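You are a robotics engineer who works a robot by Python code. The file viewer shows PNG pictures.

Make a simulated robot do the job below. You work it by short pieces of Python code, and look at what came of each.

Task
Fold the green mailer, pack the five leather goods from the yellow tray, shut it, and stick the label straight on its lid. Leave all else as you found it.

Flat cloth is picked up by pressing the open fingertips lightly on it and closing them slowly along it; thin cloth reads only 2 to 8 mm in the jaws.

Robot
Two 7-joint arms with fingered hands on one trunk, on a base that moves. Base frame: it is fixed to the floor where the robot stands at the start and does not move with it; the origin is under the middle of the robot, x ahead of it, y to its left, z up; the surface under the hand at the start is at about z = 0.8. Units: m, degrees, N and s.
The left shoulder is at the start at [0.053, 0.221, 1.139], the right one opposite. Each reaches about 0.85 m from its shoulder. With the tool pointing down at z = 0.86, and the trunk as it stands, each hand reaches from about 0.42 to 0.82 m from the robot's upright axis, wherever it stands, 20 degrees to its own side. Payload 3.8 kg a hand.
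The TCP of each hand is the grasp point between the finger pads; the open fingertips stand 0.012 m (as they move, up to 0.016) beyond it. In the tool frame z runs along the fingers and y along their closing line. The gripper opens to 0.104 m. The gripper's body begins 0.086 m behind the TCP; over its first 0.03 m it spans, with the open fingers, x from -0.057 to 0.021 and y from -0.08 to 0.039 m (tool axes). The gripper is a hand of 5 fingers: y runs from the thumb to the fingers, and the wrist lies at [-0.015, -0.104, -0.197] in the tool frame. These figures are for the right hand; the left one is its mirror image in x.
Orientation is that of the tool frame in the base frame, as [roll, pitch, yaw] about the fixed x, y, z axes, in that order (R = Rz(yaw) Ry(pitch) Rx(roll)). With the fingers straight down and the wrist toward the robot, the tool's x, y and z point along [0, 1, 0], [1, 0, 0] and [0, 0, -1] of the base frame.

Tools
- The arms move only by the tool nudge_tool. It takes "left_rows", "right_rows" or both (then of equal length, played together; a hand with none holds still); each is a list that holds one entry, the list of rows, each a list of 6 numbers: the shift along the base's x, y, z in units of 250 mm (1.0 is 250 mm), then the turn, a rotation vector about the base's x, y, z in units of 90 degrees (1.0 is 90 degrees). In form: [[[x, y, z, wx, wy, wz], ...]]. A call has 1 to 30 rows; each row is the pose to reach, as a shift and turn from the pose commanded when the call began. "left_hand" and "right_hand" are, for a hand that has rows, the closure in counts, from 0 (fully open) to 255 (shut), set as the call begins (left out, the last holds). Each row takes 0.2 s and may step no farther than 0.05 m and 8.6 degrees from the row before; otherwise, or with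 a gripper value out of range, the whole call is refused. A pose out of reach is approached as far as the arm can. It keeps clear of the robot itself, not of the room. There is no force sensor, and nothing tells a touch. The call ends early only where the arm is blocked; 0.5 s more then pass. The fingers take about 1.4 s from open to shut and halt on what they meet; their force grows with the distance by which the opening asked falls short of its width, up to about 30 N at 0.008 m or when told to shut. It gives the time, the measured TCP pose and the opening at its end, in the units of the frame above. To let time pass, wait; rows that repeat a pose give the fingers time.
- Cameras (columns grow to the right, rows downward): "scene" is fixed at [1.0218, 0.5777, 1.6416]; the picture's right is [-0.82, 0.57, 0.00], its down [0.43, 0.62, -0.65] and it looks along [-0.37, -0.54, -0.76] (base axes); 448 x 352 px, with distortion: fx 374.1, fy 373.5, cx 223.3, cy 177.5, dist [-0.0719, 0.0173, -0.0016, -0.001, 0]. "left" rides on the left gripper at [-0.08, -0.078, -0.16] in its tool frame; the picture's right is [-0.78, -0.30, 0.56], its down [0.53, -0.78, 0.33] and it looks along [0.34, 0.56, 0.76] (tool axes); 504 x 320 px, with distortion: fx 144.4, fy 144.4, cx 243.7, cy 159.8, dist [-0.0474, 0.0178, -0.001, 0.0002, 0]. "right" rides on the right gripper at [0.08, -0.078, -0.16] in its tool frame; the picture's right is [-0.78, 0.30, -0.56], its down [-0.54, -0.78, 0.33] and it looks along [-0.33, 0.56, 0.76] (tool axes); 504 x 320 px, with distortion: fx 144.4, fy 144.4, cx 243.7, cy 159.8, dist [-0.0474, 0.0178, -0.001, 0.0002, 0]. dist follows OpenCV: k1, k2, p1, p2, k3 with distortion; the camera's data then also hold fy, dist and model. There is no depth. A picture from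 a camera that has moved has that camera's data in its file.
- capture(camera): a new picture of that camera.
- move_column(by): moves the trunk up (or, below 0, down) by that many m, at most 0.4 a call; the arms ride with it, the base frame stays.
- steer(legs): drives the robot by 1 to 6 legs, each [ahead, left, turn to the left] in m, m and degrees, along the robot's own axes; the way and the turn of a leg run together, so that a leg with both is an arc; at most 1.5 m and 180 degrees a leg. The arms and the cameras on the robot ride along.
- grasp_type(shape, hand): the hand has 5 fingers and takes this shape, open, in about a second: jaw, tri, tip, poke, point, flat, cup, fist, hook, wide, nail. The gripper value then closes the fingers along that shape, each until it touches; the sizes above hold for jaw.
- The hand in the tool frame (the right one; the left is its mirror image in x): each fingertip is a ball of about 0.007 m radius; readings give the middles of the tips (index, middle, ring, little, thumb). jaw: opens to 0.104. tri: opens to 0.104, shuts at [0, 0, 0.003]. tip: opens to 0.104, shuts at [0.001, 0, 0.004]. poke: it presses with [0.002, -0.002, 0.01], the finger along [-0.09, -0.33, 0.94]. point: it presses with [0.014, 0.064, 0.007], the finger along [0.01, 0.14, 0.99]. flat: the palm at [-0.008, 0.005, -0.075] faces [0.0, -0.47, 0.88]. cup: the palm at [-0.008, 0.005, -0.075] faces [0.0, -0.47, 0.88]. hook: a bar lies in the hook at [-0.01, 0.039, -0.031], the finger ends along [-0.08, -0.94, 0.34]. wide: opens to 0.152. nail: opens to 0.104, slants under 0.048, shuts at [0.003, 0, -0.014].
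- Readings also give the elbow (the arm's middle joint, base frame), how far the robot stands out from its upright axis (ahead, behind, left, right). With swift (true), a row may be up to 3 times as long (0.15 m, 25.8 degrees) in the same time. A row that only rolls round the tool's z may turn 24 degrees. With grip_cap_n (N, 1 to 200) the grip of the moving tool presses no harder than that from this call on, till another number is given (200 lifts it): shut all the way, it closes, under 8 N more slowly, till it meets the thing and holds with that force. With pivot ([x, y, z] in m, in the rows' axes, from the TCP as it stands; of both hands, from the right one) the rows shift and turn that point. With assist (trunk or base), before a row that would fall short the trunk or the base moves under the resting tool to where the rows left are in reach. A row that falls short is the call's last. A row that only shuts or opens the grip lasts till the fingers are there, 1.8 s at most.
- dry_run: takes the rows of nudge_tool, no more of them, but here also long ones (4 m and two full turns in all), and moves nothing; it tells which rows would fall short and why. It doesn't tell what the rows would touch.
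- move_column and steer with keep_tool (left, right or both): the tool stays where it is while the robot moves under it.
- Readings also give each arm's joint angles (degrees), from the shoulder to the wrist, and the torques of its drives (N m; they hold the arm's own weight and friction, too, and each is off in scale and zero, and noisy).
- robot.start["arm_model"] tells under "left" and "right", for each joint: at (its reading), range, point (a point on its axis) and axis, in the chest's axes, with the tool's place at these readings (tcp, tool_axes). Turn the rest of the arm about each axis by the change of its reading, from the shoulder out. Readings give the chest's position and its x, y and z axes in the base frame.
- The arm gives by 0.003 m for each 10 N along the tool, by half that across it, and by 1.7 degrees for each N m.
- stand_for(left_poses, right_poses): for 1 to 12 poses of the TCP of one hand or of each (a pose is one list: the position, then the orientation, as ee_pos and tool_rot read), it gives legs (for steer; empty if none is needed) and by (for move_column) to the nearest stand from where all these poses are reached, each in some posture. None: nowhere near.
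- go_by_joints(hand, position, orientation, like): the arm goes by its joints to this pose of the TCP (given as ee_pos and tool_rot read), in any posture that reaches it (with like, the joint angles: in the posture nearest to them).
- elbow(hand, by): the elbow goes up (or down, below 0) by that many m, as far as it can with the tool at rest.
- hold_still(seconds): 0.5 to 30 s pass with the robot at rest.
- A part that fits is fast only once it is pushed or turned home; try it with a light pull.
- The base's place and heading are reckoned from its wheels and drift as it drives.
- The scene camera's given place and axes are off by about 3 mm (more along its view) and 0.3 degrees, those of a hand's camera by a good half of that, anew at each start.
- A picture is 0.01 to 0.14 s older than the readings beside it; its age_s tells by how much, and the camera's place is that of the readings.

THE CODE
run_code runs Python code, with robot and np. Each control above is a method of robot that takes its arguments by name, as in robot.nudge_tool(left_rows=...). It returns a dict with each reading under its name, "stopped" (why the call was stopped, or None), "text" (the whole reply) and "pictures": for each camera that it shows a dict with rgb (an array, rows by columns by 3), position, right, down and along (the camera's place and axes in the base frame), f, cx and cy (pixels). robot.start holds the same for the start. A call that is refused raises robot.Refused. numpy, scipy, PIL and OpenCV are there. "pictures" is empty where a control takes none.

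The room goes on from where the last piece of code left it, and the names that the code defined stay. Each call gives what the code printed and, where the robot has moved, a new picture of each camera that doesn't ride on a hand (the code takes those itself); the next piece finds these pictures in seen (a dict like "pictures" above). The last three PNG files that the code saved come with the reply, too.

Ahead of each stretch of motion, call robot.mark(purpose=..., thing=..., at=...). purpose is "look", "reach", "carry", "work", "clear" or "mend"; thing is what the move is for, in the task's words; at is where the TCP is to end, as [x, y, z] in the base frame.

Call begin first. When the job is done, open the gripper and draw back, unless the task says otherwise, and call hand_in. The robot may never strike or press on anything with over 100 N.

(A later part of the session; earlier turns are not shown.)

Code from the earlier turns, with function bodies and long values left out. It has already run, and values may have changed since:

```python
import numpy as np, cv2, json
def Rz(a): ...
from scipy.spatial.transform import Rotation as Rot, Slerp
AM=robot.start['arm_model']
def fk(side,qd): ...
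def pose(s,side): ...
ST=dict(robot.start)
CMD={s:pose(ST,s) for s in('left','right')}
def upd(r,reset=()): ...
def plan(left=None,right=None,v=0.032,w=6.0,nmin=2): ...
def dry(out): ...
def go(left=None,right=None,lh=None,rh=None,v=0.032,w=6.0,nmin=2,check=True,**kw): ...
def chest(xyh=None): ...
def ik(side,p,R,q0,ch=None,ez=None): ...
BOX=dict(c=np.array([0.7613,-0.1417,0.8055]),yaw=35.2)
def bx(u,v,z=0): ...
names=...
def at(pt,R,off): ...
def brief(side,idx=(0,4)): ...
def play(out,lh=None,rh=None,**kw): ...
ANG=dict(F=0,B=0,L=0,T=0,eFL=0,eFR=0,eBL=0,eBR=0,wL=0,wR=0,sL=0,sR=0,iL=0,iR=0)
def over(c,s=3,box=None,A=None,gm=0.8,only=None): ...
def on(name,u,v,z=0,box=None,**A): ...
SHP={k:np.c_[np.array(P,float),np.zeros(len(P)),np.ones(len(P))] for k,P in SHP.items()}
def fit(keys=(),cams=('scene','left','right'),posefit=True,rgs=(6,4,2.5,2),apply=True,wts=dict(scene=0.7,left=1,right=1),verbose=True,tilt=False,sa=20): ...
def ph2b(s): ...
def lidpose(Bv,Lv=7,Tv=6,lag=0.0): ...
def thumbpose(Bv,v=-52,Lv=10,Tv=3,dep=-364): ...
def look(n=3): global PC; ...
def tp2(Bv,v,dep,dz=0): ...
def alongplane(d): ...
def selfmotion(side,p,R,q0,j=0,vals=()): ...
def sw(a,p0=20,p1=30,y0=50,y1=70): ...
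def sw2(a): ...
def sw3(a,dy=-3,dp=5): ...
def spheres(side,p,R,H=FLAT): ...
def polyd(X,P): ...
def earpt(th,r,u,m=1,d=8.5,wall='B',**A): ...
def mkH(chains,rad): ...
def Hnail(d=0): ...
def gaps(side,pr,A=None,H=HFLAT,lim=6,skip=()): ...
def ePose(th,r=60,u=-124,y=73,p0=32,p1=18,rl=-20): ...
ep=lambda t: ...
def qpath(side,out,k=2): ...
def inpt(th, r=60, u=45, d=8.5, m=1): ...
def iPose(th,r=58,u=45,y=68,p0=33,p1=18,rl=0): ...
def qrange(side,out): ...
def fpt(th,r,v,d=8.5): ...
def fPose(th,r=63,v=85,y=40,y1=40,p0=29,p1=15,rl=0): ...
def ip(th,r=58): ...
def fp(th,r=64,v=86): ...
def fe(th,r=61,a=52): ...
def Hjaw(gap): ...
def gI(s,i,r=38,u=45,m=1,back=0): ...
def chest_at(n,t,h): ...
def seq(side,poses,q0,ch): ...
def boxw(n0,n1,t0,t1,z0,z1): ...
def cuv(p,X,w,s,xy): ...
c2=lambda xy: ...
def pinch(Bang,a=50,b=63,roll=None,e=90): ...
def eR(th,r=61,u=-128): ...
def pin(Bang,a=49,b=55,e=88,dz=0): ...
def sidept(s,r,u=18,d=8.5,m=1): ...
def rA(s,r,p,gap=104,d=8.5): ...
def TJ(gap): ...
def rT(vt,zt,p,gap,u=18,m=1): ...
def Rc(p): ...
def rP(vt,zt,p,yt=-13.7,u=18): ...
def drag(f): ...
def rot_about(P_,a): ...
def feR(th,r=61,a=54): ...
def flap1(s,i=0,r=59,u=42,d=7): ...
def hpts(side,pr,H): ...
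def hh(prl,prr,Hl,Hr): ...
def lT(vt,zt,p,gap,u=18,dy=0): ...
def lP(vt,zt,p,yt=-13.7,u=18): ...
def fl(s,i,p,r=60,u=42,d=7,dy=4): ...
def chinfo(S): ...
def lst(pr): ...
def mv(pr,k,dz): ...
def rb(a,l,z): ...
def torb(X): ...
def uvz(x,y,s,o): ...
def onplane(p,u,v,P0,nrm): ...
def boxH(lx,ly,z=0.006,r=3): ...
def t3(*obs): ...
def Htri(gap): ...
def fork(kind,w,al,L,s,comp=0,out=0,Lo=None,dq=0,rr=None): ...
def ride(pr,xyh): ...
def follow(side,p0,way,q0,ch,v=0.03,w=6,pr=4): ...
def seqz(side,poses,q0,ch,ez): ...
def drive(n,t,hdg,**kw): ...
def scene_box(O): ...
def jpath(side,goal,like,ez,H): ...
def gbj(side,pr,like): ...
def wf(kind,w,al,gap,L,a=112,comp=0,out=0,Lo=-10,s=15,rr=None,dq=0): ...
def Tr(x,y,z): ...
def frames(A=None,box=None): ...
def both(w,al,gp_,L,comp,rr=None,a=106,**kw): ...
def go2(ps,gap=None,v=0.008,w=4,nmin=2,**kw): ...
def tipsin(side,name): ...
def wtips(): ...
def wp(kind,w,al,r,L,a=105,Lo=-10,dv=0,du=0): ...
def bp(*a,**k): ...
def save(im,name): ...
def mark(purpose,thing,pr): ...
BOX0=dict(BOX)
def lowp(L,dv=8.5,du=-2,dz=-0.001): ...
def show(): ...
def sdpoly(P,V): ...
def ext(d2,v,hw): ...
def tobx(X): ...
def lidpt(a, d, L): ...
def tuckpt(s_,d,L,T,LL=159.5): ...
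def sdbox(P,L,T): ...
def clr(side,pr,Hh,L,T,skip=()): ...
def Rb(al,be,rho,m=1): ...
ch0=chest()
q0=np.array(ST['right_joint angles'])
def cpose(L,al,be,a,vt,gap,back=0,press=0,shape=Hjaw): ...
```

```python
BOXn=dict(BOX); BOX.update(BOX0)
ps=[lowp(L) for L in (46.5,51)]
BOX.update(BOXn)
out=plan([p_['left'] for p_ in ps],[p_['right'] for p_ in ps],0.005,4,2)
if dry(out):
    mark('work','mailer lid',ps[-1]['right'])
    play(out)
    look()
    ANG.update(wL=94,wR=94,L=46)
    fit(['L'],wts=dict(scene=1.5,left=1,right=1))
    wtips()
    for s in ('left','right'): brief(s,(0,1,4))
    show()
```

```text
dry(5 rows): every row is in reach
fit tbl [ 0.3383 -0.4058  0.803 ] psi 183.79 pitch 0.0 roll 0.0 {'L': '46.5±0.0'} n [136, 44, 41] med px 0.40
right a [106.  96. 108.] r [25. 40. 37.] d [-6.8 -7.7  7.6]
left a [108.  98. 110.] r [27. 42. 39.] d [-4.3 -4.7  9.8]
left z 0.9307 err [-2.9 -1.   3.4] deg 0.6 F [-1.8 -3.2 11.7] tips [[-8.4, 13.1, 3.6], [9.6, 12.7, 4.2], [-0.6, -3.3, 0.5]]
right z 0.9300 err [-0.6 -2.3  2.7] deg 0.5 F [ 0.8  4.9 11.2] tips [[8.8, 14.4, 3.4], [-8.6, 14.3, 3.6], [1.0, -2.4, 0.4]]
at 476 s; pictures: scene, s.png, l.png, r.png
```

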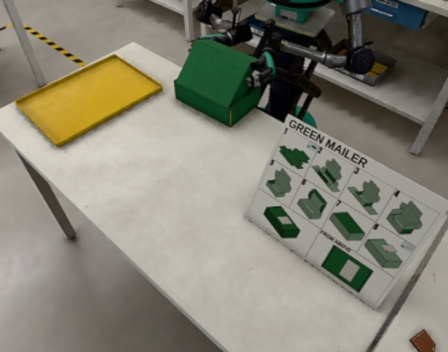

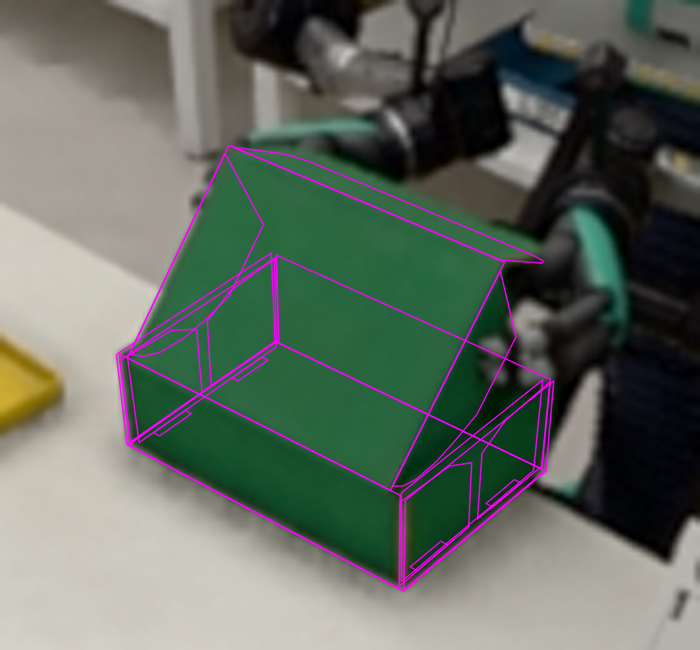

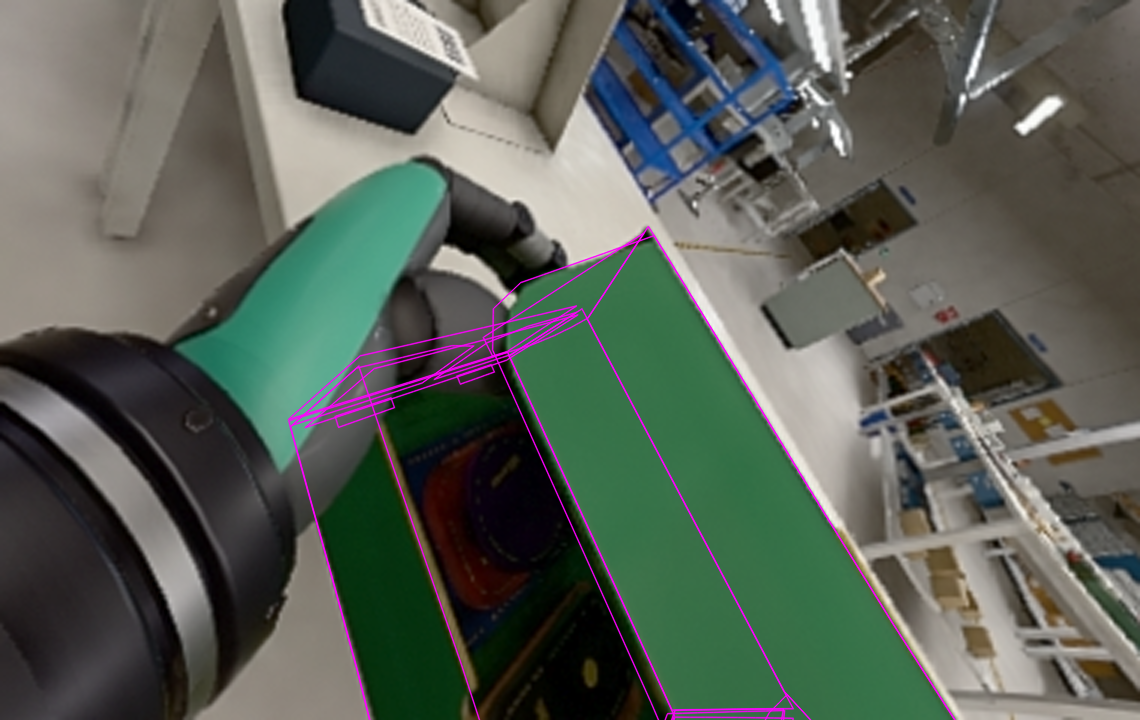

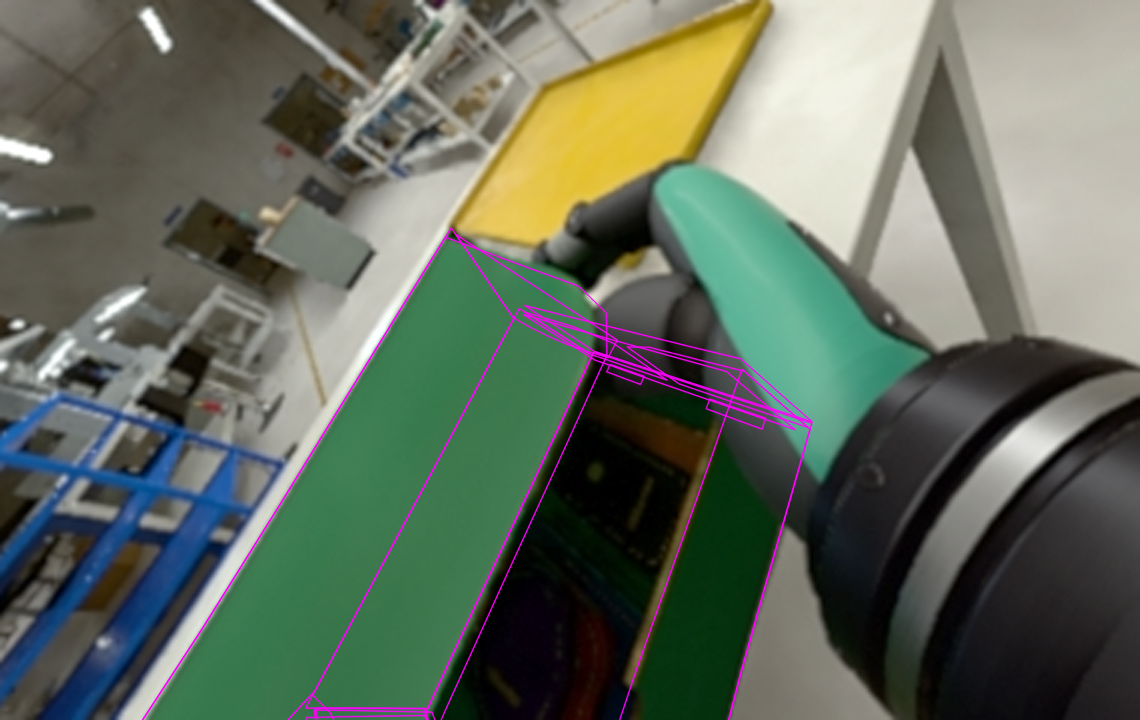

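```python
ANG.update(wL=89,wR=94,T=71)
t0,R0=pose(ST,'right'); print(tobx(t0).round(1),tobx(CMD['right'][0]).round(1))
Rr=CMD['right'][1]
def yawed(R,d): return Rz(d)@R
way=[(bx(21,112,126),Rr),(bx(45,120,123),Rr),(bx(72,130,122),yawed(Rr,4)),(bx(88,158,128),yawed(Rr,10)),(bx(80,205,150),yawed(Rr,22))]
out=plan(None,way,0.012,4,2)
for pr in out['right']: print(tobx(pr[0]).round(0),gaps('right',pr,ANG,H=Htri(30),lim=10))
print(clr('right',way[-1],Hjaw(104),46.5,71))
e,rho,prC,P,nm=cpose(46.5,92,36,72,68,90,back=8)
print(rho,P,nm,clr('right',prC,Hjaw(90),46.5,71,skip=('t3.0','t2.8')),tobx(prC[0]))
pre=(prC[0]+bx(-14,14,16)-bx(0,0),prC[1]); pre2=(prC[0]+bx(-14,90,55)-bx(0,0),prC[1])
mid=(bx(30,215,165),Slerp([0,1],Rot.from_matrix([way[-1][1],prC[1]]))(0.45).as_matrix())
sav=CMD['right']; CMD['right']=way[-1]; out2=plan(None,[mid,pre2,pre],0.025,6,2); CMD['right']=sav
Q,er=seq('right',out['right']+out2['right'],ST['right_joint angles'],chest())
for pr,q in zip(out2['right'],Q[len(out['right']):]):
    c=clr('right',pr,Hjaw(104),46.5,71); print(tobx(pr[0]).round(0),min(c.values()),q.round(0))
print(er); dry({'right':out['right']+out2['right']})
```

```text
[ 20.3 107.3 127. ] [ 19.  105.2 124.3]
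[ 21. 111. 126.] {'T': '0@t0.8', 'wL': '6@r2.0'}
[ 27. 117. 125.] {'T': '3@t0.8'}
[ 40. 119. 123.] {'T': '8@t1.0'}
[ 52. 122. 123.] {'wL': '9@t3.0'}
[ 64. 125. 122.] {}
[ 72. 130. 122.] {}
[ 79. 139. 123.] {}
[ 85. 149. 126.] {}
[ 88. 159. 128.] {}
[ 90. 169. 132.] {}
[ 90. 179. 136.] {}
[ 87. 189. 141.] {}
[ 83. 200. 147.] {}
[ 80. 205. 150.] {}
{'body': (79.3, 't3.0'), 'lid': (72.1, 't3.0'), 'tuck': (44.0, 't3.0'), 'table': (102.4, 'l3.0')}
42.0 [-99.8743 107.6981  47.8311] l3.0 {'body': (8.7, 'l3.0'), 'lid': (6.9, 't2.5'), 'tuck': (78.1, 't2.5'), 'table': (42.3, 'l3.0')} [-75.8051  68.6306 100.7911]
[ 77. 206. 152.] (45.3, 't3.0') [-21.  63. -11. 144. -37. -50. 172.]
[ 70. 208. 156.] (48.6, 't3.0') [-25.  71.  -1. 144. -25. -45. 172.]
[ 63. 209. 159.] (52.8, 't3.0') [-39.  80.  18. 144. -13. -40. 172.]
[ 54. 211. 162.] (57.8, 't3.0') [-43.  79.  29. 143.   4. -35. 159.]
[ 45. 213. 164.] (63.0, 't3.0') [-46.  81.  36. 139.  21. -30. 146.]
[ 35. 214. 165.] (68.1, 't3.0') [-48.  84.  41. 135.  41. -26. 130.]
[ 25. 215. 165.] (72.7, 't3.0') [-47.  88.  43. 129.  62. -25. 112.]
[  9. 214. 165.] (74.3, 't3.0') [-47.  94.  44. 122.  84. -24.  95.]
[-10. 210. 164.] (69.6, 't3.0') [-51. 101.  48. 114. 104. -26.  78.]
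[-30. 204. 163.] (66.8, 't3.0') [-57. 108.  54. 104. 119. -31.  64.]
[-51. 195. 162.] (65.3, 't3.0') [-63. 115.  60.  94. 130. -38.  55.]
[-69. 184. 160.] (65.0, 't3.0') [-66. 123.  62.  83. 138. -45.  48.]
[-83. 172. 158.] (62.8, 'm3.0') [-66. 132.  58.  72. 147. -52.  41.]
[-90. 157. 156.] (53.6, 'm3.0') [-66. 141.  53.  62. 157. -58.  35.]
[-93. 140. 149.] (42.9, 'r3.0') [-66. 143.  51.  61. 160. -57.  34.]
[-94. 119. 138.] (33.2, 'r3.0') [-66. 147.  48.  61. 163. -54.  33.]
[-92.  95. 124.] (27.7, 't3.0') [-66. 147.  48.  66. 162. -48.  36.]
[-90.  83. 117.] (21.0, 't3.0') [-66. 147.  48.  68. 161. -45.  37.]
12.737736794557106
dry(32 rows): right hand would fall short: row 10, 11, 12, 13, 14, 15, 16, 17, 18, 19, 20, 21, 22 (row 10: joint 4 at its end (1 is at the shoulder); short by 0.012 m and 3.0 degrees; another posture of the arm reaches the last pose; with assist the robot looks for a place from which the rows are in reach)
at 476 s; pictures: scene
```

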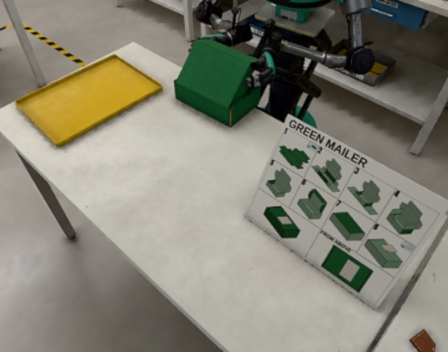

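```python
SHR=bx(0,0); c_,A_=chest()
def wristd(side,pr):
    w=pr[0]+pr[1]@np.array([-0.015 if side=='right' else 0.015,-0.104,-0.197]); sh=c_+A_@np.array(AM[side]['point'][1]); return round(float(np.linalg.norm(w-sh)),3)
def slerp(Ra,Rb_,k): return Slerp([0,1],Rot.from_matrix([Ra,Rb_]))(k).as_matrix()
print(wristd('right',CMD['right']))
Rc=prC[1]
way=[(bx(22,112,126),Rr),(bx(42,114,123),yawed(Rr,8)),(bx(62,120,122),yawed(Rr,20)),(bx(74,140,123),slerp(yawed(Rr,30),Rc,0.12)),(bx(66,175,132),slerp(yawed(Rr,40),Rc,0.3)),(bx(30,195,145),slerp(yawed(Rr,45),Rc,0.55))]
out=plan(None,way,0.012,5,2)
for pr in out['right']: print(tobx(pr[0]).round(0),wristd('right',pr),gaps('right',pr,ANG,H=Htri(30),lim=10))
print(clr('right',way[-1],Hjaw(104),46.5,71))
pre2=(prC[0]+bx(-4,75,45)-bx(0,0),prC[1])
sav=CMD['right']; CMD['right']=way[-1]; out2=plan(None,[pre2,pre],0.025,6,2); CMD['right']=sav
for pr in out2['right']:
    c=clr('right',pr,Hjaw(104),46.5,71); print(tobx(pr[0]).round(0),min(c.values()),wristd('right',pr))
dry({'right':out['right']+out2['right']})
```

```text
0.355
[ 21. 111. 126.] 0.35 {'T': '0@t0.8', 'wL': '6@r2.0'}
[ 30. 114. 125.] 0.334 {'T': '5@t1.0'}
[ 43. 114. 123.] 0.317 {'wL': '10@i3.0'}
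[ 52. 116. 122.] 0.302 {'wL': '10@i3.0'}
[ 60. 119. 122.] 0.29 {}
[ 65. 123. 122.] 0.279 {}
[ 68. 128. 122.] 0.27 {}
[ 72. 134. 123.] 0.264 {}
[ 74. 140. 123.] 0.261 {}
[ 75. 149. 124.] 0.262 {}
[ 73. 160. 127.] 0.268 {}
[ 70. 169. 130.] 0.279 {}
[ 65. 176. 133.] 0.293 {}
[ 58. 182. 136.] 0.309 {}
[ 48. 188. 139.] 0.33 {}
[ 36. 193. 143.] 0.354 {}
[ 30. 195. 145.] 0.367 {}
{'body': (77.4, 'm3.0'), 'lid': (73.2, 't3.0'), 'tuck': (64.9, 't3.0'), 'table': (88.6, 'l3.0')}
[ 14. 193. 145.] (64.4, 't3.0') 0.389
[-16. 188. 146.] (56.4, 't3.0') 0.432
[-41. 179. 146.] (50.6, 't3.0') 0.471
[-61. 168. 146.] (46.5, 't3.0') 0.506
[-75. 154. 146.] (39.2, 'm3.0') 0.536
[-82. 137. 145.] (31.1, 'r3.0') 0.553
[-87. 117. 137.] (25.7, 'r3.0') 0.557
[-90.  95. 124.] (26.1, 't3.0') 0.561
[-90.  83. 117.] (21.0, 't3.0') 0.561
dry(26 rows): right hand would fall short: row 26 (row 26: joint 1, 2 at its end (1 is at the shoulder); short by 0.015 m and 0.0 degrees; another posture of the arm reaches the last pose; with assist the robot looks for a place from which the rows are in reach)
at 476 s; pictures: scene
```

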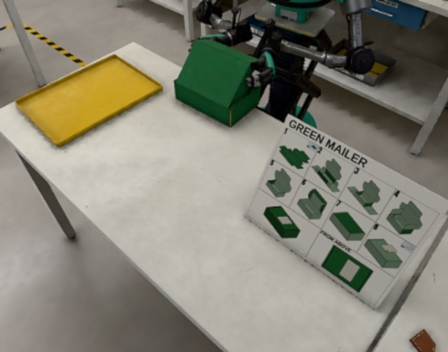

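```python
Q,er=seq('right',out['right']+out2['right'],ST['right_joint angles'],chest())
for pr,q in zip(out['right']+out2['right'],Q): print(tobx(pr[0]).round(0),q.round(0))
```

```text
[ 21. 111. 126.] [ 23.  28. -55. 123. -51. -91. 160.]
[ 30. 114. 125.] [ 21.  32. -55. 126. -49. -88. 161.]
[ 43. 114. 123.] [ 20.  37. -55. 130. -48. -84. 162.]
[ 52. 116. 122.] [ 18.  42. -55. 133. -46. -79. 164.]
[ 60. 119. 122.] [ 17.  48. -54. 136. -44. -74. 166.]
[ 65. 123. 122.] [ 16.  54. -52. 138. -40. -69. 168.]
[ 68. 128. 122.] [ 16.  60. -51. 140. -36. -63. 170.]
[ 72. 134. 123.] [ 16.  67. -49. 141. -31. -57. 172.]
[ 74. 140. 123.] [ 11.  71. -42. 142. -27. -49. 172.]
[ 75. 149. 124.] [  5.  77. -33. 142. -22. -41. 172.]
[ 73. 160. 127.] [ -4.  82. -21. 141. -16. -33. 172.]
[ 70. 169. 130.] [-23.  86.   1. 138. -10. -24. 171.]
[ 65. 176. 133.] [-36.  86.  18. 135.  10. -17. 152.]
[ 58. 182. 136.] [-41.  87.  27. 132.  41. -14. 126.]
[ 48. 188. 139.] [-39.  91.  28. 127.  75. -14.  95.]
[ 36. 193. 143.] [-42.  95.  33. 122. 103. -17.  71.]
[ 30. 195. 145.] [-44.  97.  36. 119. 113. -19.  63.]
[ 14. 193. 145.] [-49. 102.  40. 114. 123. -21.  56.]
[-16. 188. 146.] [-56. 111.  48. 104. 135. -28.  47.]
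[-41. 179. 146.] [-61. 119.  53.  93. 142. -36.  43.]
[-61. 168. 146.] [-65. 126.  56.  82. 146. -43.  41.]
[-75. 154. 146.] [-66. 134.  56.  72. 151. -51.  38.]
[-82. 137. 145.] [-66. 141.  53.  66. 156. -54.  36.]
[-87. 117. 137.] [-66. 145.  50.  64. 160. -53.  35.]
[-90.  95. 124.] [-66. 147.  48.  66. 162. -48.  36.]
[-90.  83. 117.] [-66. 147.  48.  68. 161. -45.  37.]
at 476 s; pictures: none, as the robot has not moved
```

```python
def fkp(side,q):
    c,A=chest(); t,R,pts,_=fk(side,np.array(q,float)); return (A@t+c,A@R)
w0=[(bx(22,112,126),Rr),(bx(43,114,123),yawed(Rr,6)),(bx(64,122,122),yawed(Rr,14)),(bx(70,142,123),yawed(Rr,22))]
qa=seq('right',plan(None,w0,0.012,5,2)['right'],ST['right_joint angles'],chest())[0][-1]
qb=ik('right',*pre2,np.array([50,15,-15,70,60,-90,55.]))[0]; print(qa.round(0),qb.round(0))
for s in np.linspace(0,1,9):
    pr=fkp('right',qa+(qb-qa)*s); Rx=Rz(BOX['yaw']).T@pr[1]; print(s,tobx(pr[0]).round(0),'z',Rx[:,2].round(2),'y',Rx[:,1].round(2),min(clr('right',pr,Htri(30),46.5,71).values()))
Rs=lambda s: fkp('right',qa+(qb-qa)*s)[1]
way=w0+[(bx(52,175,128),Rs(0.18)),(bx(15,195,136),Rs(0.4))]
out=plan(None,way,0.012,5,2)
sav=CMD['right']; CMD['right']=way[-1]; out2=plan(None,[(bx(-40,185,145),Rs(0.72)),pre2,pre],0.025,6,2); CMD['right']=sav
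Q,er=seq('right',out['right']+out2['right'],ST['right_joint angles'],chest())
for i,(pr,q) in enumerate(zip(out['right']+out2['right'],Q)):
    print(tobx(pr[0]).round(0),wristd('right',pr),q.round(0),gaps('right',pr,ANG,H=Htri(30) if i<len(out['right']) else Hjaw(104),lim=30))
dry({'right':out['right']+out2['right']})
```

```text
[ 14.  58. -51. 140. -42. -69. 172.] [ 58.  20. -11.  67.  64. -98.  52.]
0.0 [ 70. 142. 123.] z [-0.76 -0.63 -0.17] y [-0.63  0.78 -0.05] (19.5, 't3.0')
0.125 [  9. 184.  93.] z [-0.8  -0.47 -0.37] y [-0.51  0.86  0.03] (31.8, 't3.0')
0.25 [-39. 225.  69.] z [-0.76 -0.34 -0.56] y [-0.44  0.9   0.05] (55.1, 'm3.0')
0.375 [-70. 253.  51.] z [-0.63 -0.28 -0.72] y [-0.41  0.91  0.01] (36.5, 'm3.0')
0.5 [-89. 263.  40.] z [-0.45 -0.32 -0.84] y [-0.43  0.89 -0.11] (23.4, 'm3.0')
0.625 [-96. 252.  39.] z [-0.23 -0.45 -0.87] y [-0.5   0.82 -0.29] (20.4, 'm3.0')
0.75 [-96. 222.  56.] z [-0.   -0.61 -0.8 ] y [-0.59  0.64 -0.49] (33.0, 'm3.0')
0.875 [-91. 183.  92.] z [ 0.22 -0.74 -0.64] y [-0.68  0.36 -0.64] (45.0, 't3.0')
1.0 [-80. 144. 146.] z [ 0.42 -0.79 -0.44] y [-0.74 -0.03 -0.67] (39.9, 'm3.0')
[ 21. 111. 126.] 0.35 [ 23.  28. -55. 123. -51. -91. 160.] {'F': '16@l2.5', 'L': '23@i3.0', 'T': '0@t0.8', 'eFL': '15@l2.0', 'wL': '6@r2.0', 'sL': '10@l1.8', 'iL': '12@l2.0'}
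[ 30. 114. 125.] 0.336 [ 22.  31. -55. 126. -50. -89. 160.] {'F': '13@l2.2', 'T': '5@t1.0', 'eFL': '15@l2.0', 'wL': '10@m3.0', 'sL': '10@l2.0', 'iL': '13@l2.0'}
[ 43. 114. 123.] 0.321 [ 20.  35. -55. 129. -49. -86. 161.] {'F': '13@l2.0', 'T': '10@t1.2', 'eFL': '15@l2.0', 'wL': '10@i3.0', 'sL': '11@l2.0', 'iL': '16@l2.0'}
[ 56. 117. 122.] 0.304 [ 18.  40. -55. 133. -48. -83. 163.] {'F': '21@l2.0', 'T': '17@t1.5', 'eFL': '22@l2.0', 'wL': '11@i3.0', 'sL': '19@l2.0', 'iL': '25@l2.0'}
[ 64. 123. 122.] 0.29 [ 16.  46. -55. 136. -46. -79. 165.] {'T': '22@t2.0', 'wL': '15@t3.0', 'sL': '28@l2.0'}
[ 68. 135. 122.] 0.278 [ 15.  53. -53. 138. -43. -73. 169.] {'T': '27@t2.2', 'wL': '15@t3.0'}
[ 71. 145. 123.] 0.269 [ 14.  58. -51. 140. -41. -70. 170.] {'wL': '20@t3.0'}
[ 69. 153. 124.] 0.262 [ 16.  58. -51. 142. -36. -75. 165.] {'wL': '22@t3.0'}
[ 65. 162. 125.] 0.259 [ 17.  57. -50. 142. -32. -79. 159.] {'wL': '24@t3.0'}
[ 58. 169. 127.] 0.26 [ 20.  55. -49. 142. -27. -84. 153.] {'wL': '28@t3.0'}
[ 52. 175. 128.] 0.263 [ 23.  53. -49. 141. -24. -89. 148.] {}
[ 45. 180. 130.] 0.266 [ 25.  51. -46. 141. -17. -92. 143.] {}
[ 38. 185. 131.] 0.272 [ 29.  50. -44. 140. -10. -96. 138.] {}
[ 29. 189. 133.] 0.282 [  32.   47.  -43.  138.   -5. -100.  134.] {}
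[ 20. 193. 135.] 0.296 [  36.   45.  -41.  135.    0. -104.  129.] {}
[ 15. 195. 136.] 0.305 [  38.   44.  -41.  133.    3. -106.  127.] {}
[ 10. 195. 137.] 0.311 [  38.   43.  -39.  131.    7. -105.  125.] {'wL': '18@t3.0'}
[ -0. 194. 139.] 0.325 [  40.   43.  -35.  128.   15. -104.  121.] {'wL': '19@t3.0'}
[-10. 193. 141.] 0.343 [  42.   42.  -32.  124.   22. -103.  116.] {'L': '27@t3.0', 'wL': '20@t3.0'}
[-19. 192. 143.] 0.364 [  44.   41.  -30.  120.   28. -103.  112.] {'L': '23@t3.0', 'wL': '21@t3.0'}
[-28. 190. 144.] 0.386 [  47.   39.  -29.  115.   34. -103.  107.] {'L': '21@t3.0', 'wL': '21@t3.0'}
[-35. 187. 145.] 0.409 [  50.   37.  -28.  109.   39. -104.  103.] {'L': '21@t3.0', 'wL': '21@t3.0'}
[-42. 184. 145.] 0.43 [  52.   36.  -27.  104.   43. -104.   98.] {'L': '23@t3.0', 'wL': '23@t3.0'}
[-48. 181. 145.] 0.441 [  51.   35.  -25.  101.   47. -101.   93.] {'L': '26@t3.0', 'wL': '26@t3.0'}
[-53. 178. 145.] 0.455 [ 51.  35. -23.  97.  51. -98.  87.] {}
[-59. 174. 146.] 0.47 [ 52.  34. -21.  93.  55. -96.  82.] {}
[-64. 170. 146.] 0.486 [ 53.  32. -20.  89.  59. -95.  76.] {}
[-69. 165. 146.] 0.504 [ 54.  31. -19.  83.  63. -94.  70.] {}
[-74. 158. 146.] 0.521 [ 56.  29. -19.  78.  66. -94.  64.] {}
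[-78. 150. 146.] 0.539 [ 58.  26. -18.  71.  69. -94.  57.] {}
[-81. 139. 145.] 0.552 [ 60.  24. -18.  66.  70. -94.  53.] {}
[-85. 120. 137.] 0.555 [ 60.  22. -20.  65.  69. -92.  54.] {'B': '27@r3.0', 'eBL': '27@r3.0', 'sL': '26@r3.0'}
[-88.  96. 124.] 0.559 [ 60.  20. -21.  64.  68. -90.  54.] {'B': '28@r3.0', 'L': '25@t3.0', 'eBL': '30@r3.0', 'sL': '30@l3.0'}
[-90.  83. 117.] 0.561 [ 60.  18. -22.  63.  67. -89.  54.] {'B': '30@r3.0', 'L': '21@t3.0', 'eBL': '30@l2.8', 'sL': '30@l2.2'}
dry(34 rows): every row is in reach
at 476 s; pictures: scene
```

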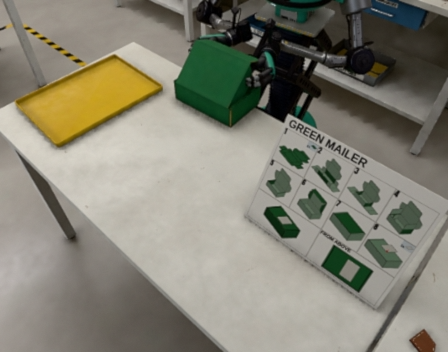

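```python
way=[(bx(20.5,110,126.5),Rr,0.003)]+w0[1:]+[(bx(52,178,128),Rs(0.18),0.016),(bx(15,202,136),Rs(0.4),0.02)]
out=plan(None,way,0.013,5,2)
if dry(out):
    mark('clear','right wing of the mailer lid',way[-1])
    play(out,rh=int(255*(1-30/104)))
    look()
    fit(['L'],wts=dict(scene=1.5,left=1,right=1))
    brief('left',(0,1,4)); print(ST['right_joint angles'])
    save(over('scene',5,(150,10,290,140)),'s.png'); save(over('left',3,(60,80,440,320)),'l.png'); save(over('right',2.5),'r.png')
```

```text
dry(17 rows): every row is in reach
Traceback (most recent call last):
  File "code261", line 6, in <module>
    look()
    ~~~~^^
  File "code58", line 5, in look
    PC={c:cam(c,n) for c in['scene','left','right']}; HIST.append((dict(ST),PC)); return PC
          ~~~^^^^^
  File "code14", line 8, in cam
    p=adj(cap(c,n),CD[c]); return inv_odo(p,ODO) if c=='scene' else p
  File "code13", line 4, in adj
    q_=dict(p); R=Rc(p); q_['position']=p['position']+R.T@d[:3]; R2=Rot.from_rotvec(d[3:6]).as_matrix().T@R
                  ~~^^^
TypeError: 'numpy.ndarray' object is not callable
at 480 s; pictures: scene
```

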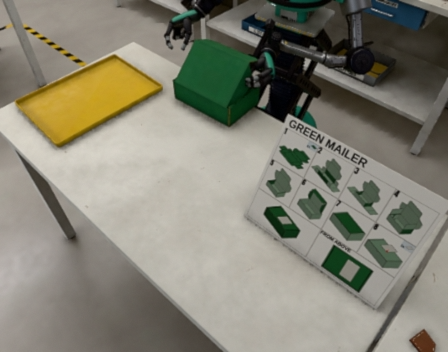

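```python
RC=Rc
def Rc(p): return np.array([p['right'],p['down'],p['along']])
import types,re
mine={'Rb','Rr','Rs','ext','clr','mark','show','save','pre','pre2','mid','way','w0','slerp','yawed','fkp','lidpt','tuckpt','sdbox','sdpoly','cpose','wristd','lowp','qa','qb','t0','R0','SHR','c_','A_','ch0','q0','H','P','Q','sav','out2','prC','rho','nm','er'}
for n_,f_ in list(globals().items()):
    if isinstance(f_,types.FunctionType) and f_.__code__.co_filename.startswith('code'):
        k_=int(re.sub(r'\D','',f_.__code__.co_filename))
        def names(co): 
            s=set(co.co_names)
            for x in co.co_consts:
                if isinstance(x,types.CodeType): s|=names(x)
            return s
        hit=names(f_.__code__)&mine
        if hit and k_<244: print(n_,k_,hit)
look()
fit(['L'],wts=dict(scene=1.5,left=1,right=1))
brief('left',(0,1,4)); print(ST['right_joint angles'])
save(over('scene',5,(150,10,290,140)),'s.png'); save(over('left',3,(60,80,440,320)),'l.png'); save(over('right',2.5),'r.png')
```

```text
sv 2 {'save'}
fill 31 {'t0'}
model 13 {'c_'}
arc2 25 {'Rs'}
fit 46 {'c_'}
swing 43 {'R0'}
ph2 48 {'R0'}
lidpose 50 {'R0'}
drag 149 {'R0'}
fit tbl [ 0.3384 -0.4114  0.803 ] psi 183.47 pitch 0.0 roll 0.0 {'L': '46.4±0.1'} n [128, 42, 102] med px 0.48
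left z 0.9287 err [-0.8 -1.5  1.4] deg 0.3 F [-2.4  0.4 12.1] tips [[-8.5, 12.5, 4.2], [9.6, 12.7, 4.2], [-0.9, -2.8, 1.5]]
[30.2, 38.7, -32.4, 133.9, -2.2, -105.2, 119.4]
at 480 s; pictures: s.png, l.png, r.png
```

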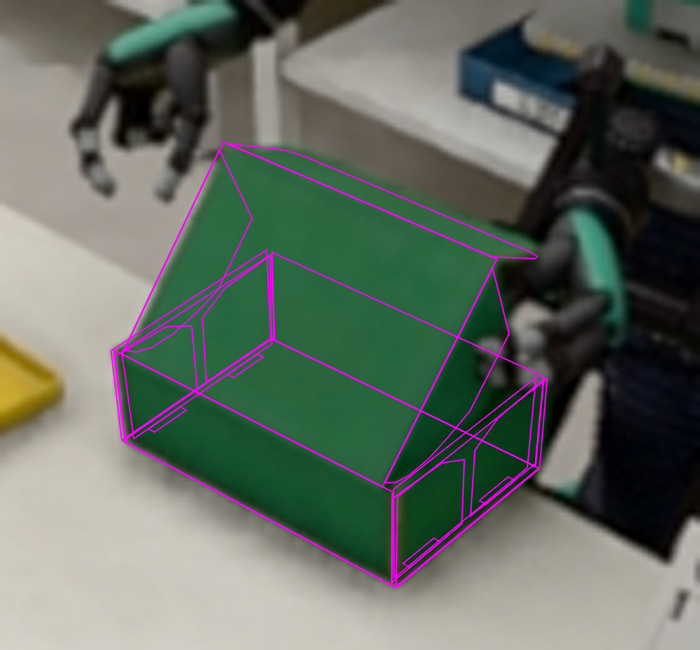

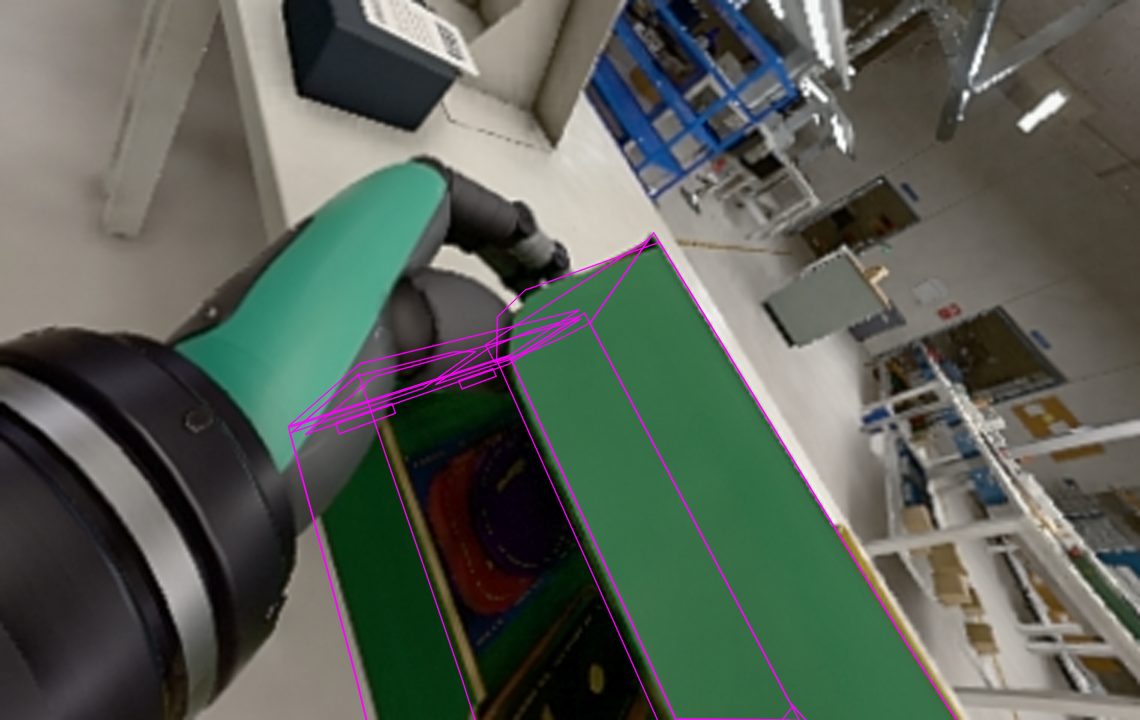

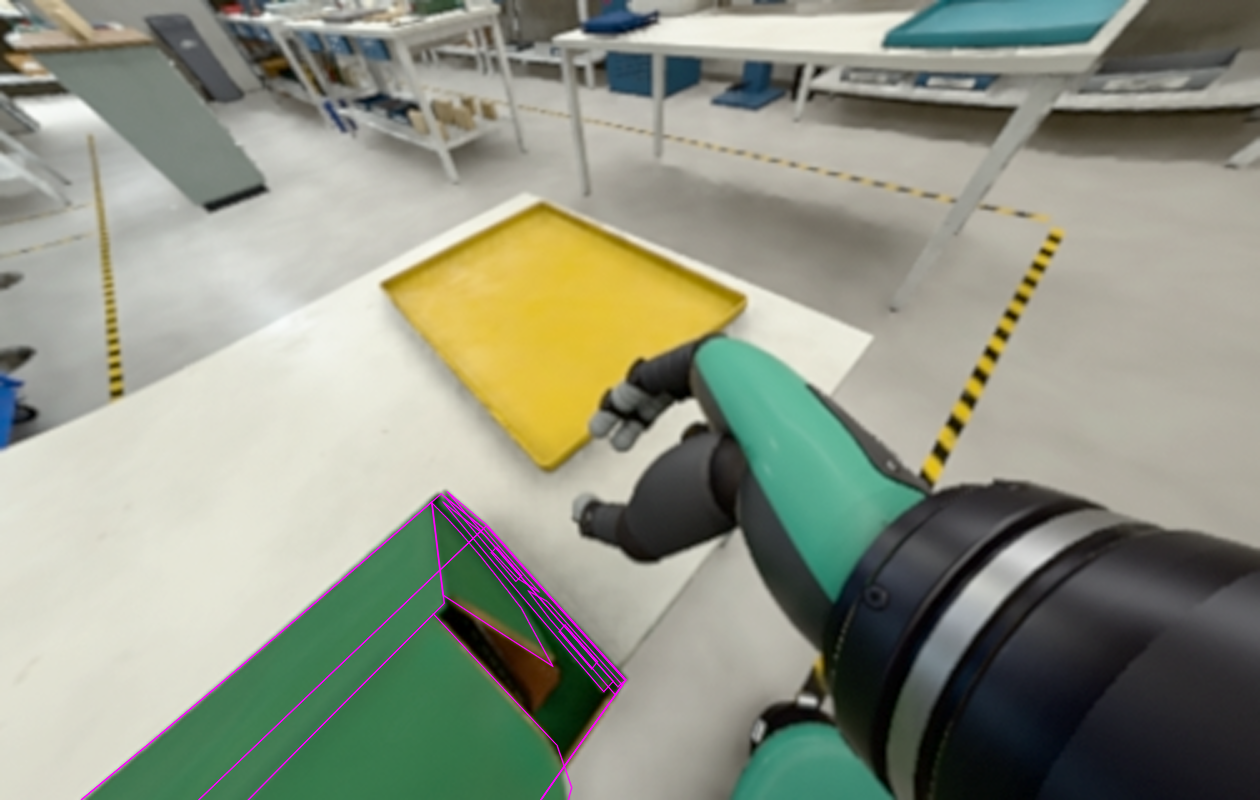

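```python
e,rho,prC,P,nm=cpose(46.4,92,36,75,68,92,back=8)
print(rho,P,nm,clr('right',prC,Hjaw(92),46.4,71,skip=('t3.0','t2.8')))
pre=(prC[0]+bx(-9,8,10)-bx(0,0),prC[1]); pre2=(prC[0]+bx(-4,75,45)-bx(0,0),prC[1])
out2=plan(None,[(bx(-40,182,145),Rs(0.72)),pre2,pre],0.028,7,2)
print([min(clr('right',pr,Hjaw(100),46.4,71).values()) for pr in [CMD['right']]+out2['right']])
if dry(out2):
    mark('reach','mailer lid',pre)
    upd(robot.grasp_type(shape='jaw',hand='right'),reset=())
    play(out2,rh=int(255*(1-92/104)),grip_cap_n=200)
    look()
    fit(['L'],wts=dict(scene=1.5,left=1,right=1))
    brief('left',(0,1,4)); brief('right',(0,1,2,3,4)); print(ST['right_joint angles'])
    save(over('scene',5,(150,10,290,140)),'s.png'); save(over('left',3,(60,80,440,320)),'l.png'); save(over('right',2.5),'r.png')
```

```text
42.0 [-99.3585 107.7532  48.7209] l3.0 {'body': (8.2, 'l3.0'), 'lid': (6.9, 't2.5'), 'tuck': (75.3, 't2.5'), 'table': (43.2, 'l3.0')}
[(20.4, 't3.0'), (20.4, 't3.0'), (20.3, 't3.0'), (20.0, 't3.0'), (19.5, 't3.0'), (19.0, 't3.0'), (20.5, 't3.0'), (24.1, 't3.0'), (28.6, 't3.0'), (33.3, 't3.0'), (37.5, 't3.0'), (40.7, 't3.0'), (38.9, 'm3.0'), (31.2, 'r3.0'), (19.6, 'r3.0'), (19.0, 't3.0'), (13.3, 't3.0')]
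dry(16 rows): every row is in reach
fit tbl [ 0.3395 -0.4104  0.803 ] psi 183.53 pitch 0.0 roll 0.0 {'L': '46.5±0.1'} n [118, 39, 92] med px 0.59
left z 0.9286 err [-0.9 -1.6  1.3] deg 0.4 F [-0.7  0.4 12. ] tips [[-8.5, 12.5, 4.2], [7.8, 13.1, 4.1], [-0.3, -2.4, 1.9]]
right z 0.9150 err [-0.9 -0.4 -0.3] deg 0.3 F [ 3.9 -3.7 23. ] tips [[5.4, 53.2, 3.8], [-10.7, 52.4, 4.4], [-27.2, 53.5, 1.5], [-42.8, 53.1, -16.9], [-0.1, -54.4, 2.7]]
[56.4, 14.6, -14.5, 66.0, 60.0, -92.7, 53.6]
at 484 s; pictures: scene, s.png, l.png, r.png
```

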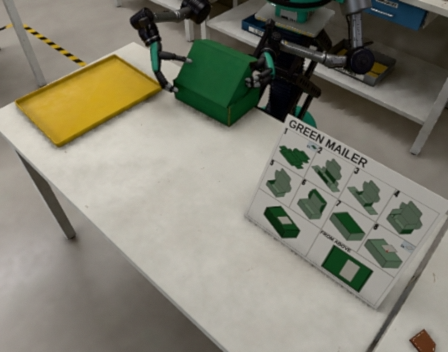

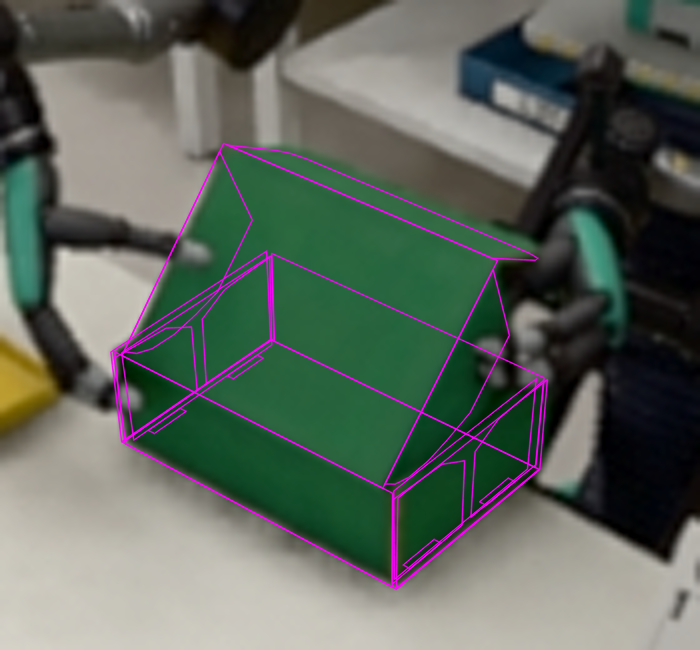

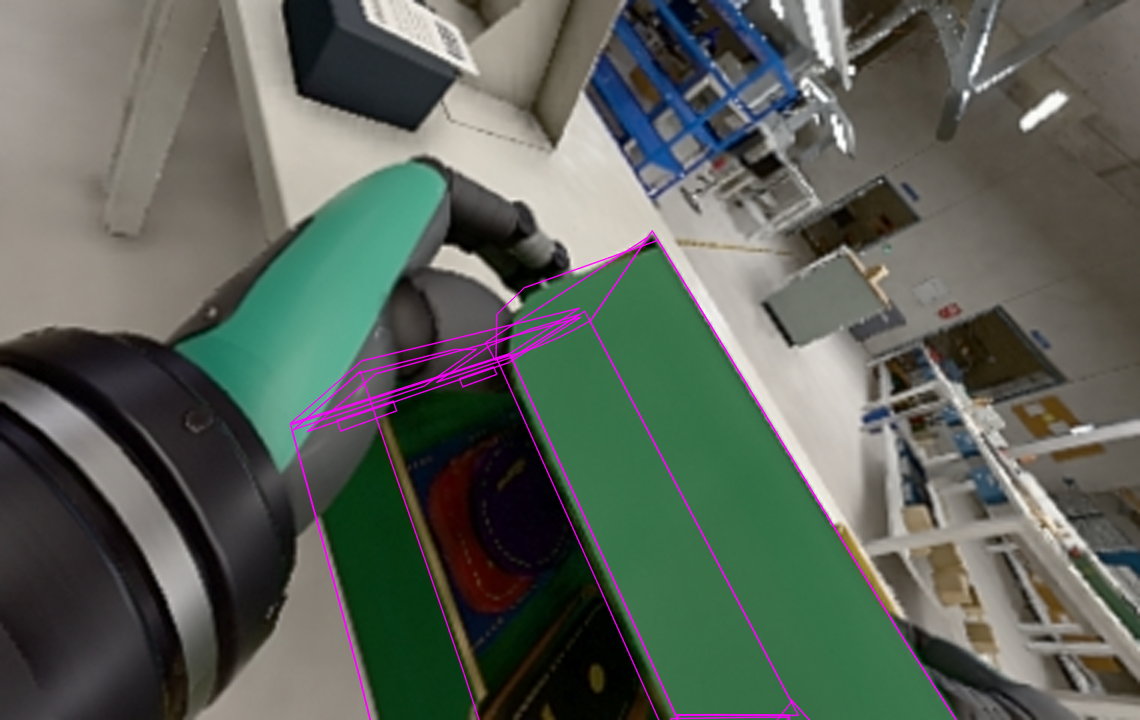

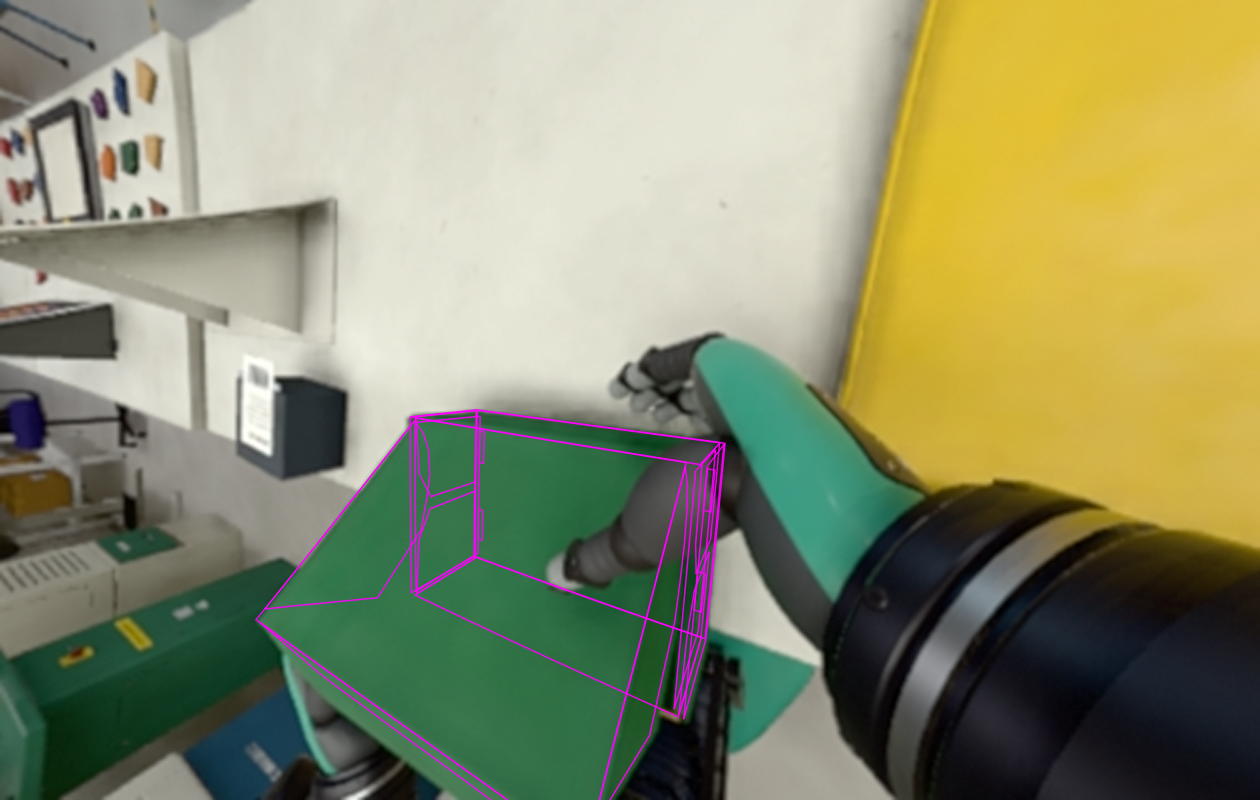

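```python
def CP(L,back,press=0,a=75,vt=68): return cpose(L,92,36,a,vt,92,back=back,press=press)[2]
prC=CP(46.5,7,press=3)
mark('reach','mailer lid',prC)
go(right=[prC],v=0.007,check=False)
brief('right',(0,1,2,3,4)); brief('left',(0,1,4))
Rl=CMD['left'][1]; print(tobx(pose(ST,'left')[0]).round(1),tobx(CMD['left'][0]).round(1))
def TP(L,T,s_=42,d=0,v=62,yaw=-6):
    R=yawed(Rl,yaw); c=tuckpt(s_,7.2+d,L,T); return at(bx(c[0],v,c[1]),R,np.array([0.009,0.008,0.004]))
wl=[(bx(21,-112,125),Rl,0.003),(bx(43,-114,123),yawed(Rl,-4)),(bx(72,-112,121),yawed(Rl,-4)),(bx(104,-70,122),yawed(Rl,-4),0.022),(bx(128,0,140),yawed(Rl,-5),0.025),TP(57,72,d=24)+(0.02,)]
out=plan(wl,None,0.013,5,2)
Q,er=seq('left',out['left'],ST['left_joint angles'],chest())
for pr,q in zip(out['left'],Q): print(tobx(pr[0]).round(0),wristd('left',pr),q.round(0),gaps('left',pr,{**ANG,'wR':89},H=Htri(30),lim=14))
dry({'left':out['left']+[TP(57,72),TP(58,90),TP(60,107),TP(72,102)]})
```

```text
right z 0.9050 err [-0.7 -0.2  1.2] deg 0.3 F [ 2.2 -3.4 20. ] tips [[5.4, 53.2, 3.8], [-10.7, 52.4, 4.4], [-27.2, 53.5, 1.5], [-42.8, 53.1, -16.9], [1.5, -54.7, 3.3]]
left z 0.9279 err [-1.3 -0.9  0.6] deg 0.2 F [-2.4  1.4 14. ] tips [[-8.5, 12.5, 4.2], [7.8, 13.1, 4.1], [-0.3, -2.4, 1.9]]
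[  22.5 -110.1  124.9] [  21.  -110.5  124.3]
[  21. -112.  125.] 0.346 [ 20.  30. -49. 124. -47. -79. 158.] {'T': '1@t0.8', 'wR': '7@r2.0', 'sR': '10@l1.8', 'iR': '11@l2.0'}
[  31. -113.  124.] 0.335 [ 19.  33. -49. 127. -46. -77. 159.] {'F': '12@l2.2', 'T': '5@t0.8', 'eFR': '14@l2.0', 'wR': '10@m3.0', 'sR': '9@l2.0', 'iR': '12@l2.0'}
[  46. -114.  123.] 0.321 [ 16.  36. -49. 129. -46. -76. 160.] {'F': '13@l2.0', 'T': '11@t1.2', 'wR': '10@m3.0', 'sR': '11@l2.0'}
[  59. -114.  122.] 0.312 [ 15.  37. -50. 131. -48. -77. 160.] {'wR': '10@m3.0'}
[  72. -112.  121.] 0.304 [ 13.  38. -51. 133. -49. -78. 161.] {'wR': '9@i3.0'}
[  86. -100.  121.] 0.299 [ 12.  37. -53. 134. -52. -80. 160.] {'wR': '11@i3.0'}
[100. -79. 122.] 0.299 [ 12.  33. -57. 134. -56. -82. 159.] {}
[109. -57. 123.] 0.303 [ 12.  30. -60. 133. -59. -84. 157.] {}
[117. -33. 129.] 0.307 [ 13.  25. -63. 132. -62. -86. 155.] {}
[125. -10. 136.] 0.313 [ 13.  21. -65. 131. -64. -88. 152.] {}
[130.   9. 144.] 0.318 [ 14.  17. -67. 130. -66. -89. 151.] {}
[129.  27. 152.] 0.327 [ 15.  13. -68. 128. -67. -90. 149.] {}
[123.  45. 161.] 0.337 [ 16.   9. -69. 126. -67. -91. 147.] {'T': '11@i3.0'}
[114.  61. 171.] 0.349 [ 18.   6. -68. 123. -66. -91. 145.] {'T': '2@m3.0'}
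[108.  68. 176.] 0.355 [ 19.   4. -68. 122. -66. -91. 144.] {'T': '1@m3.0'}
dry(19 rows): every row is in reach
at 486 s; pictures: scene
```

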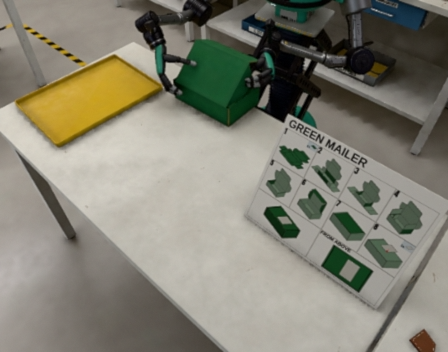

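```python
mark('clear','left wing of the mailer lid',wl[3])
go(left=wl[:4],lh=int(255*(1-30/104)),v=0.013,w=5,check=False)
look(); ANG['wR']=89
fit(['L'],wts=dict(scene=1.5,left=1,right=1))
brief('left',(0,1,4)); brief('right',(0,1,2,3,4))
def show():
    save(over('scene',5,(140,10,280,140)),'s.png'); save(over('left',2.5),'l.png'); save(over('right',3,(60,100,400,320)),'r.png')
show()
```

```text
fit tbl [ 0.3374 -0.4117  0.803 ] psi 182.35 pitch 0.0 roll 0.0 {'L': '48.4±0.1'} n [141, 41, 87] med px 0.59
left z 0.9253 err [ 0.9 -1.4  0.3] deg 0.3 F [-7.3  1.6 13.7] tips [[-8.8, 22.1, 3.9], [7.6, 22.2, 4.7], [-0.9, -23.1, 3.2]]
right z 0.9051 err [-0.5  0.2  1.3] deg 0.2 F [ 2.7 -4.1 19.1] tips [[5.4, 53.2, 3.8], [-10.7, 52.4, 4.4], [-27.2, 53.5, 1.5], [-42.8, 53.1, -16.9], [-0.3, -54.2, 3.8]]
at 488 s; pictures: scene, s.png, l.png, r.png
```

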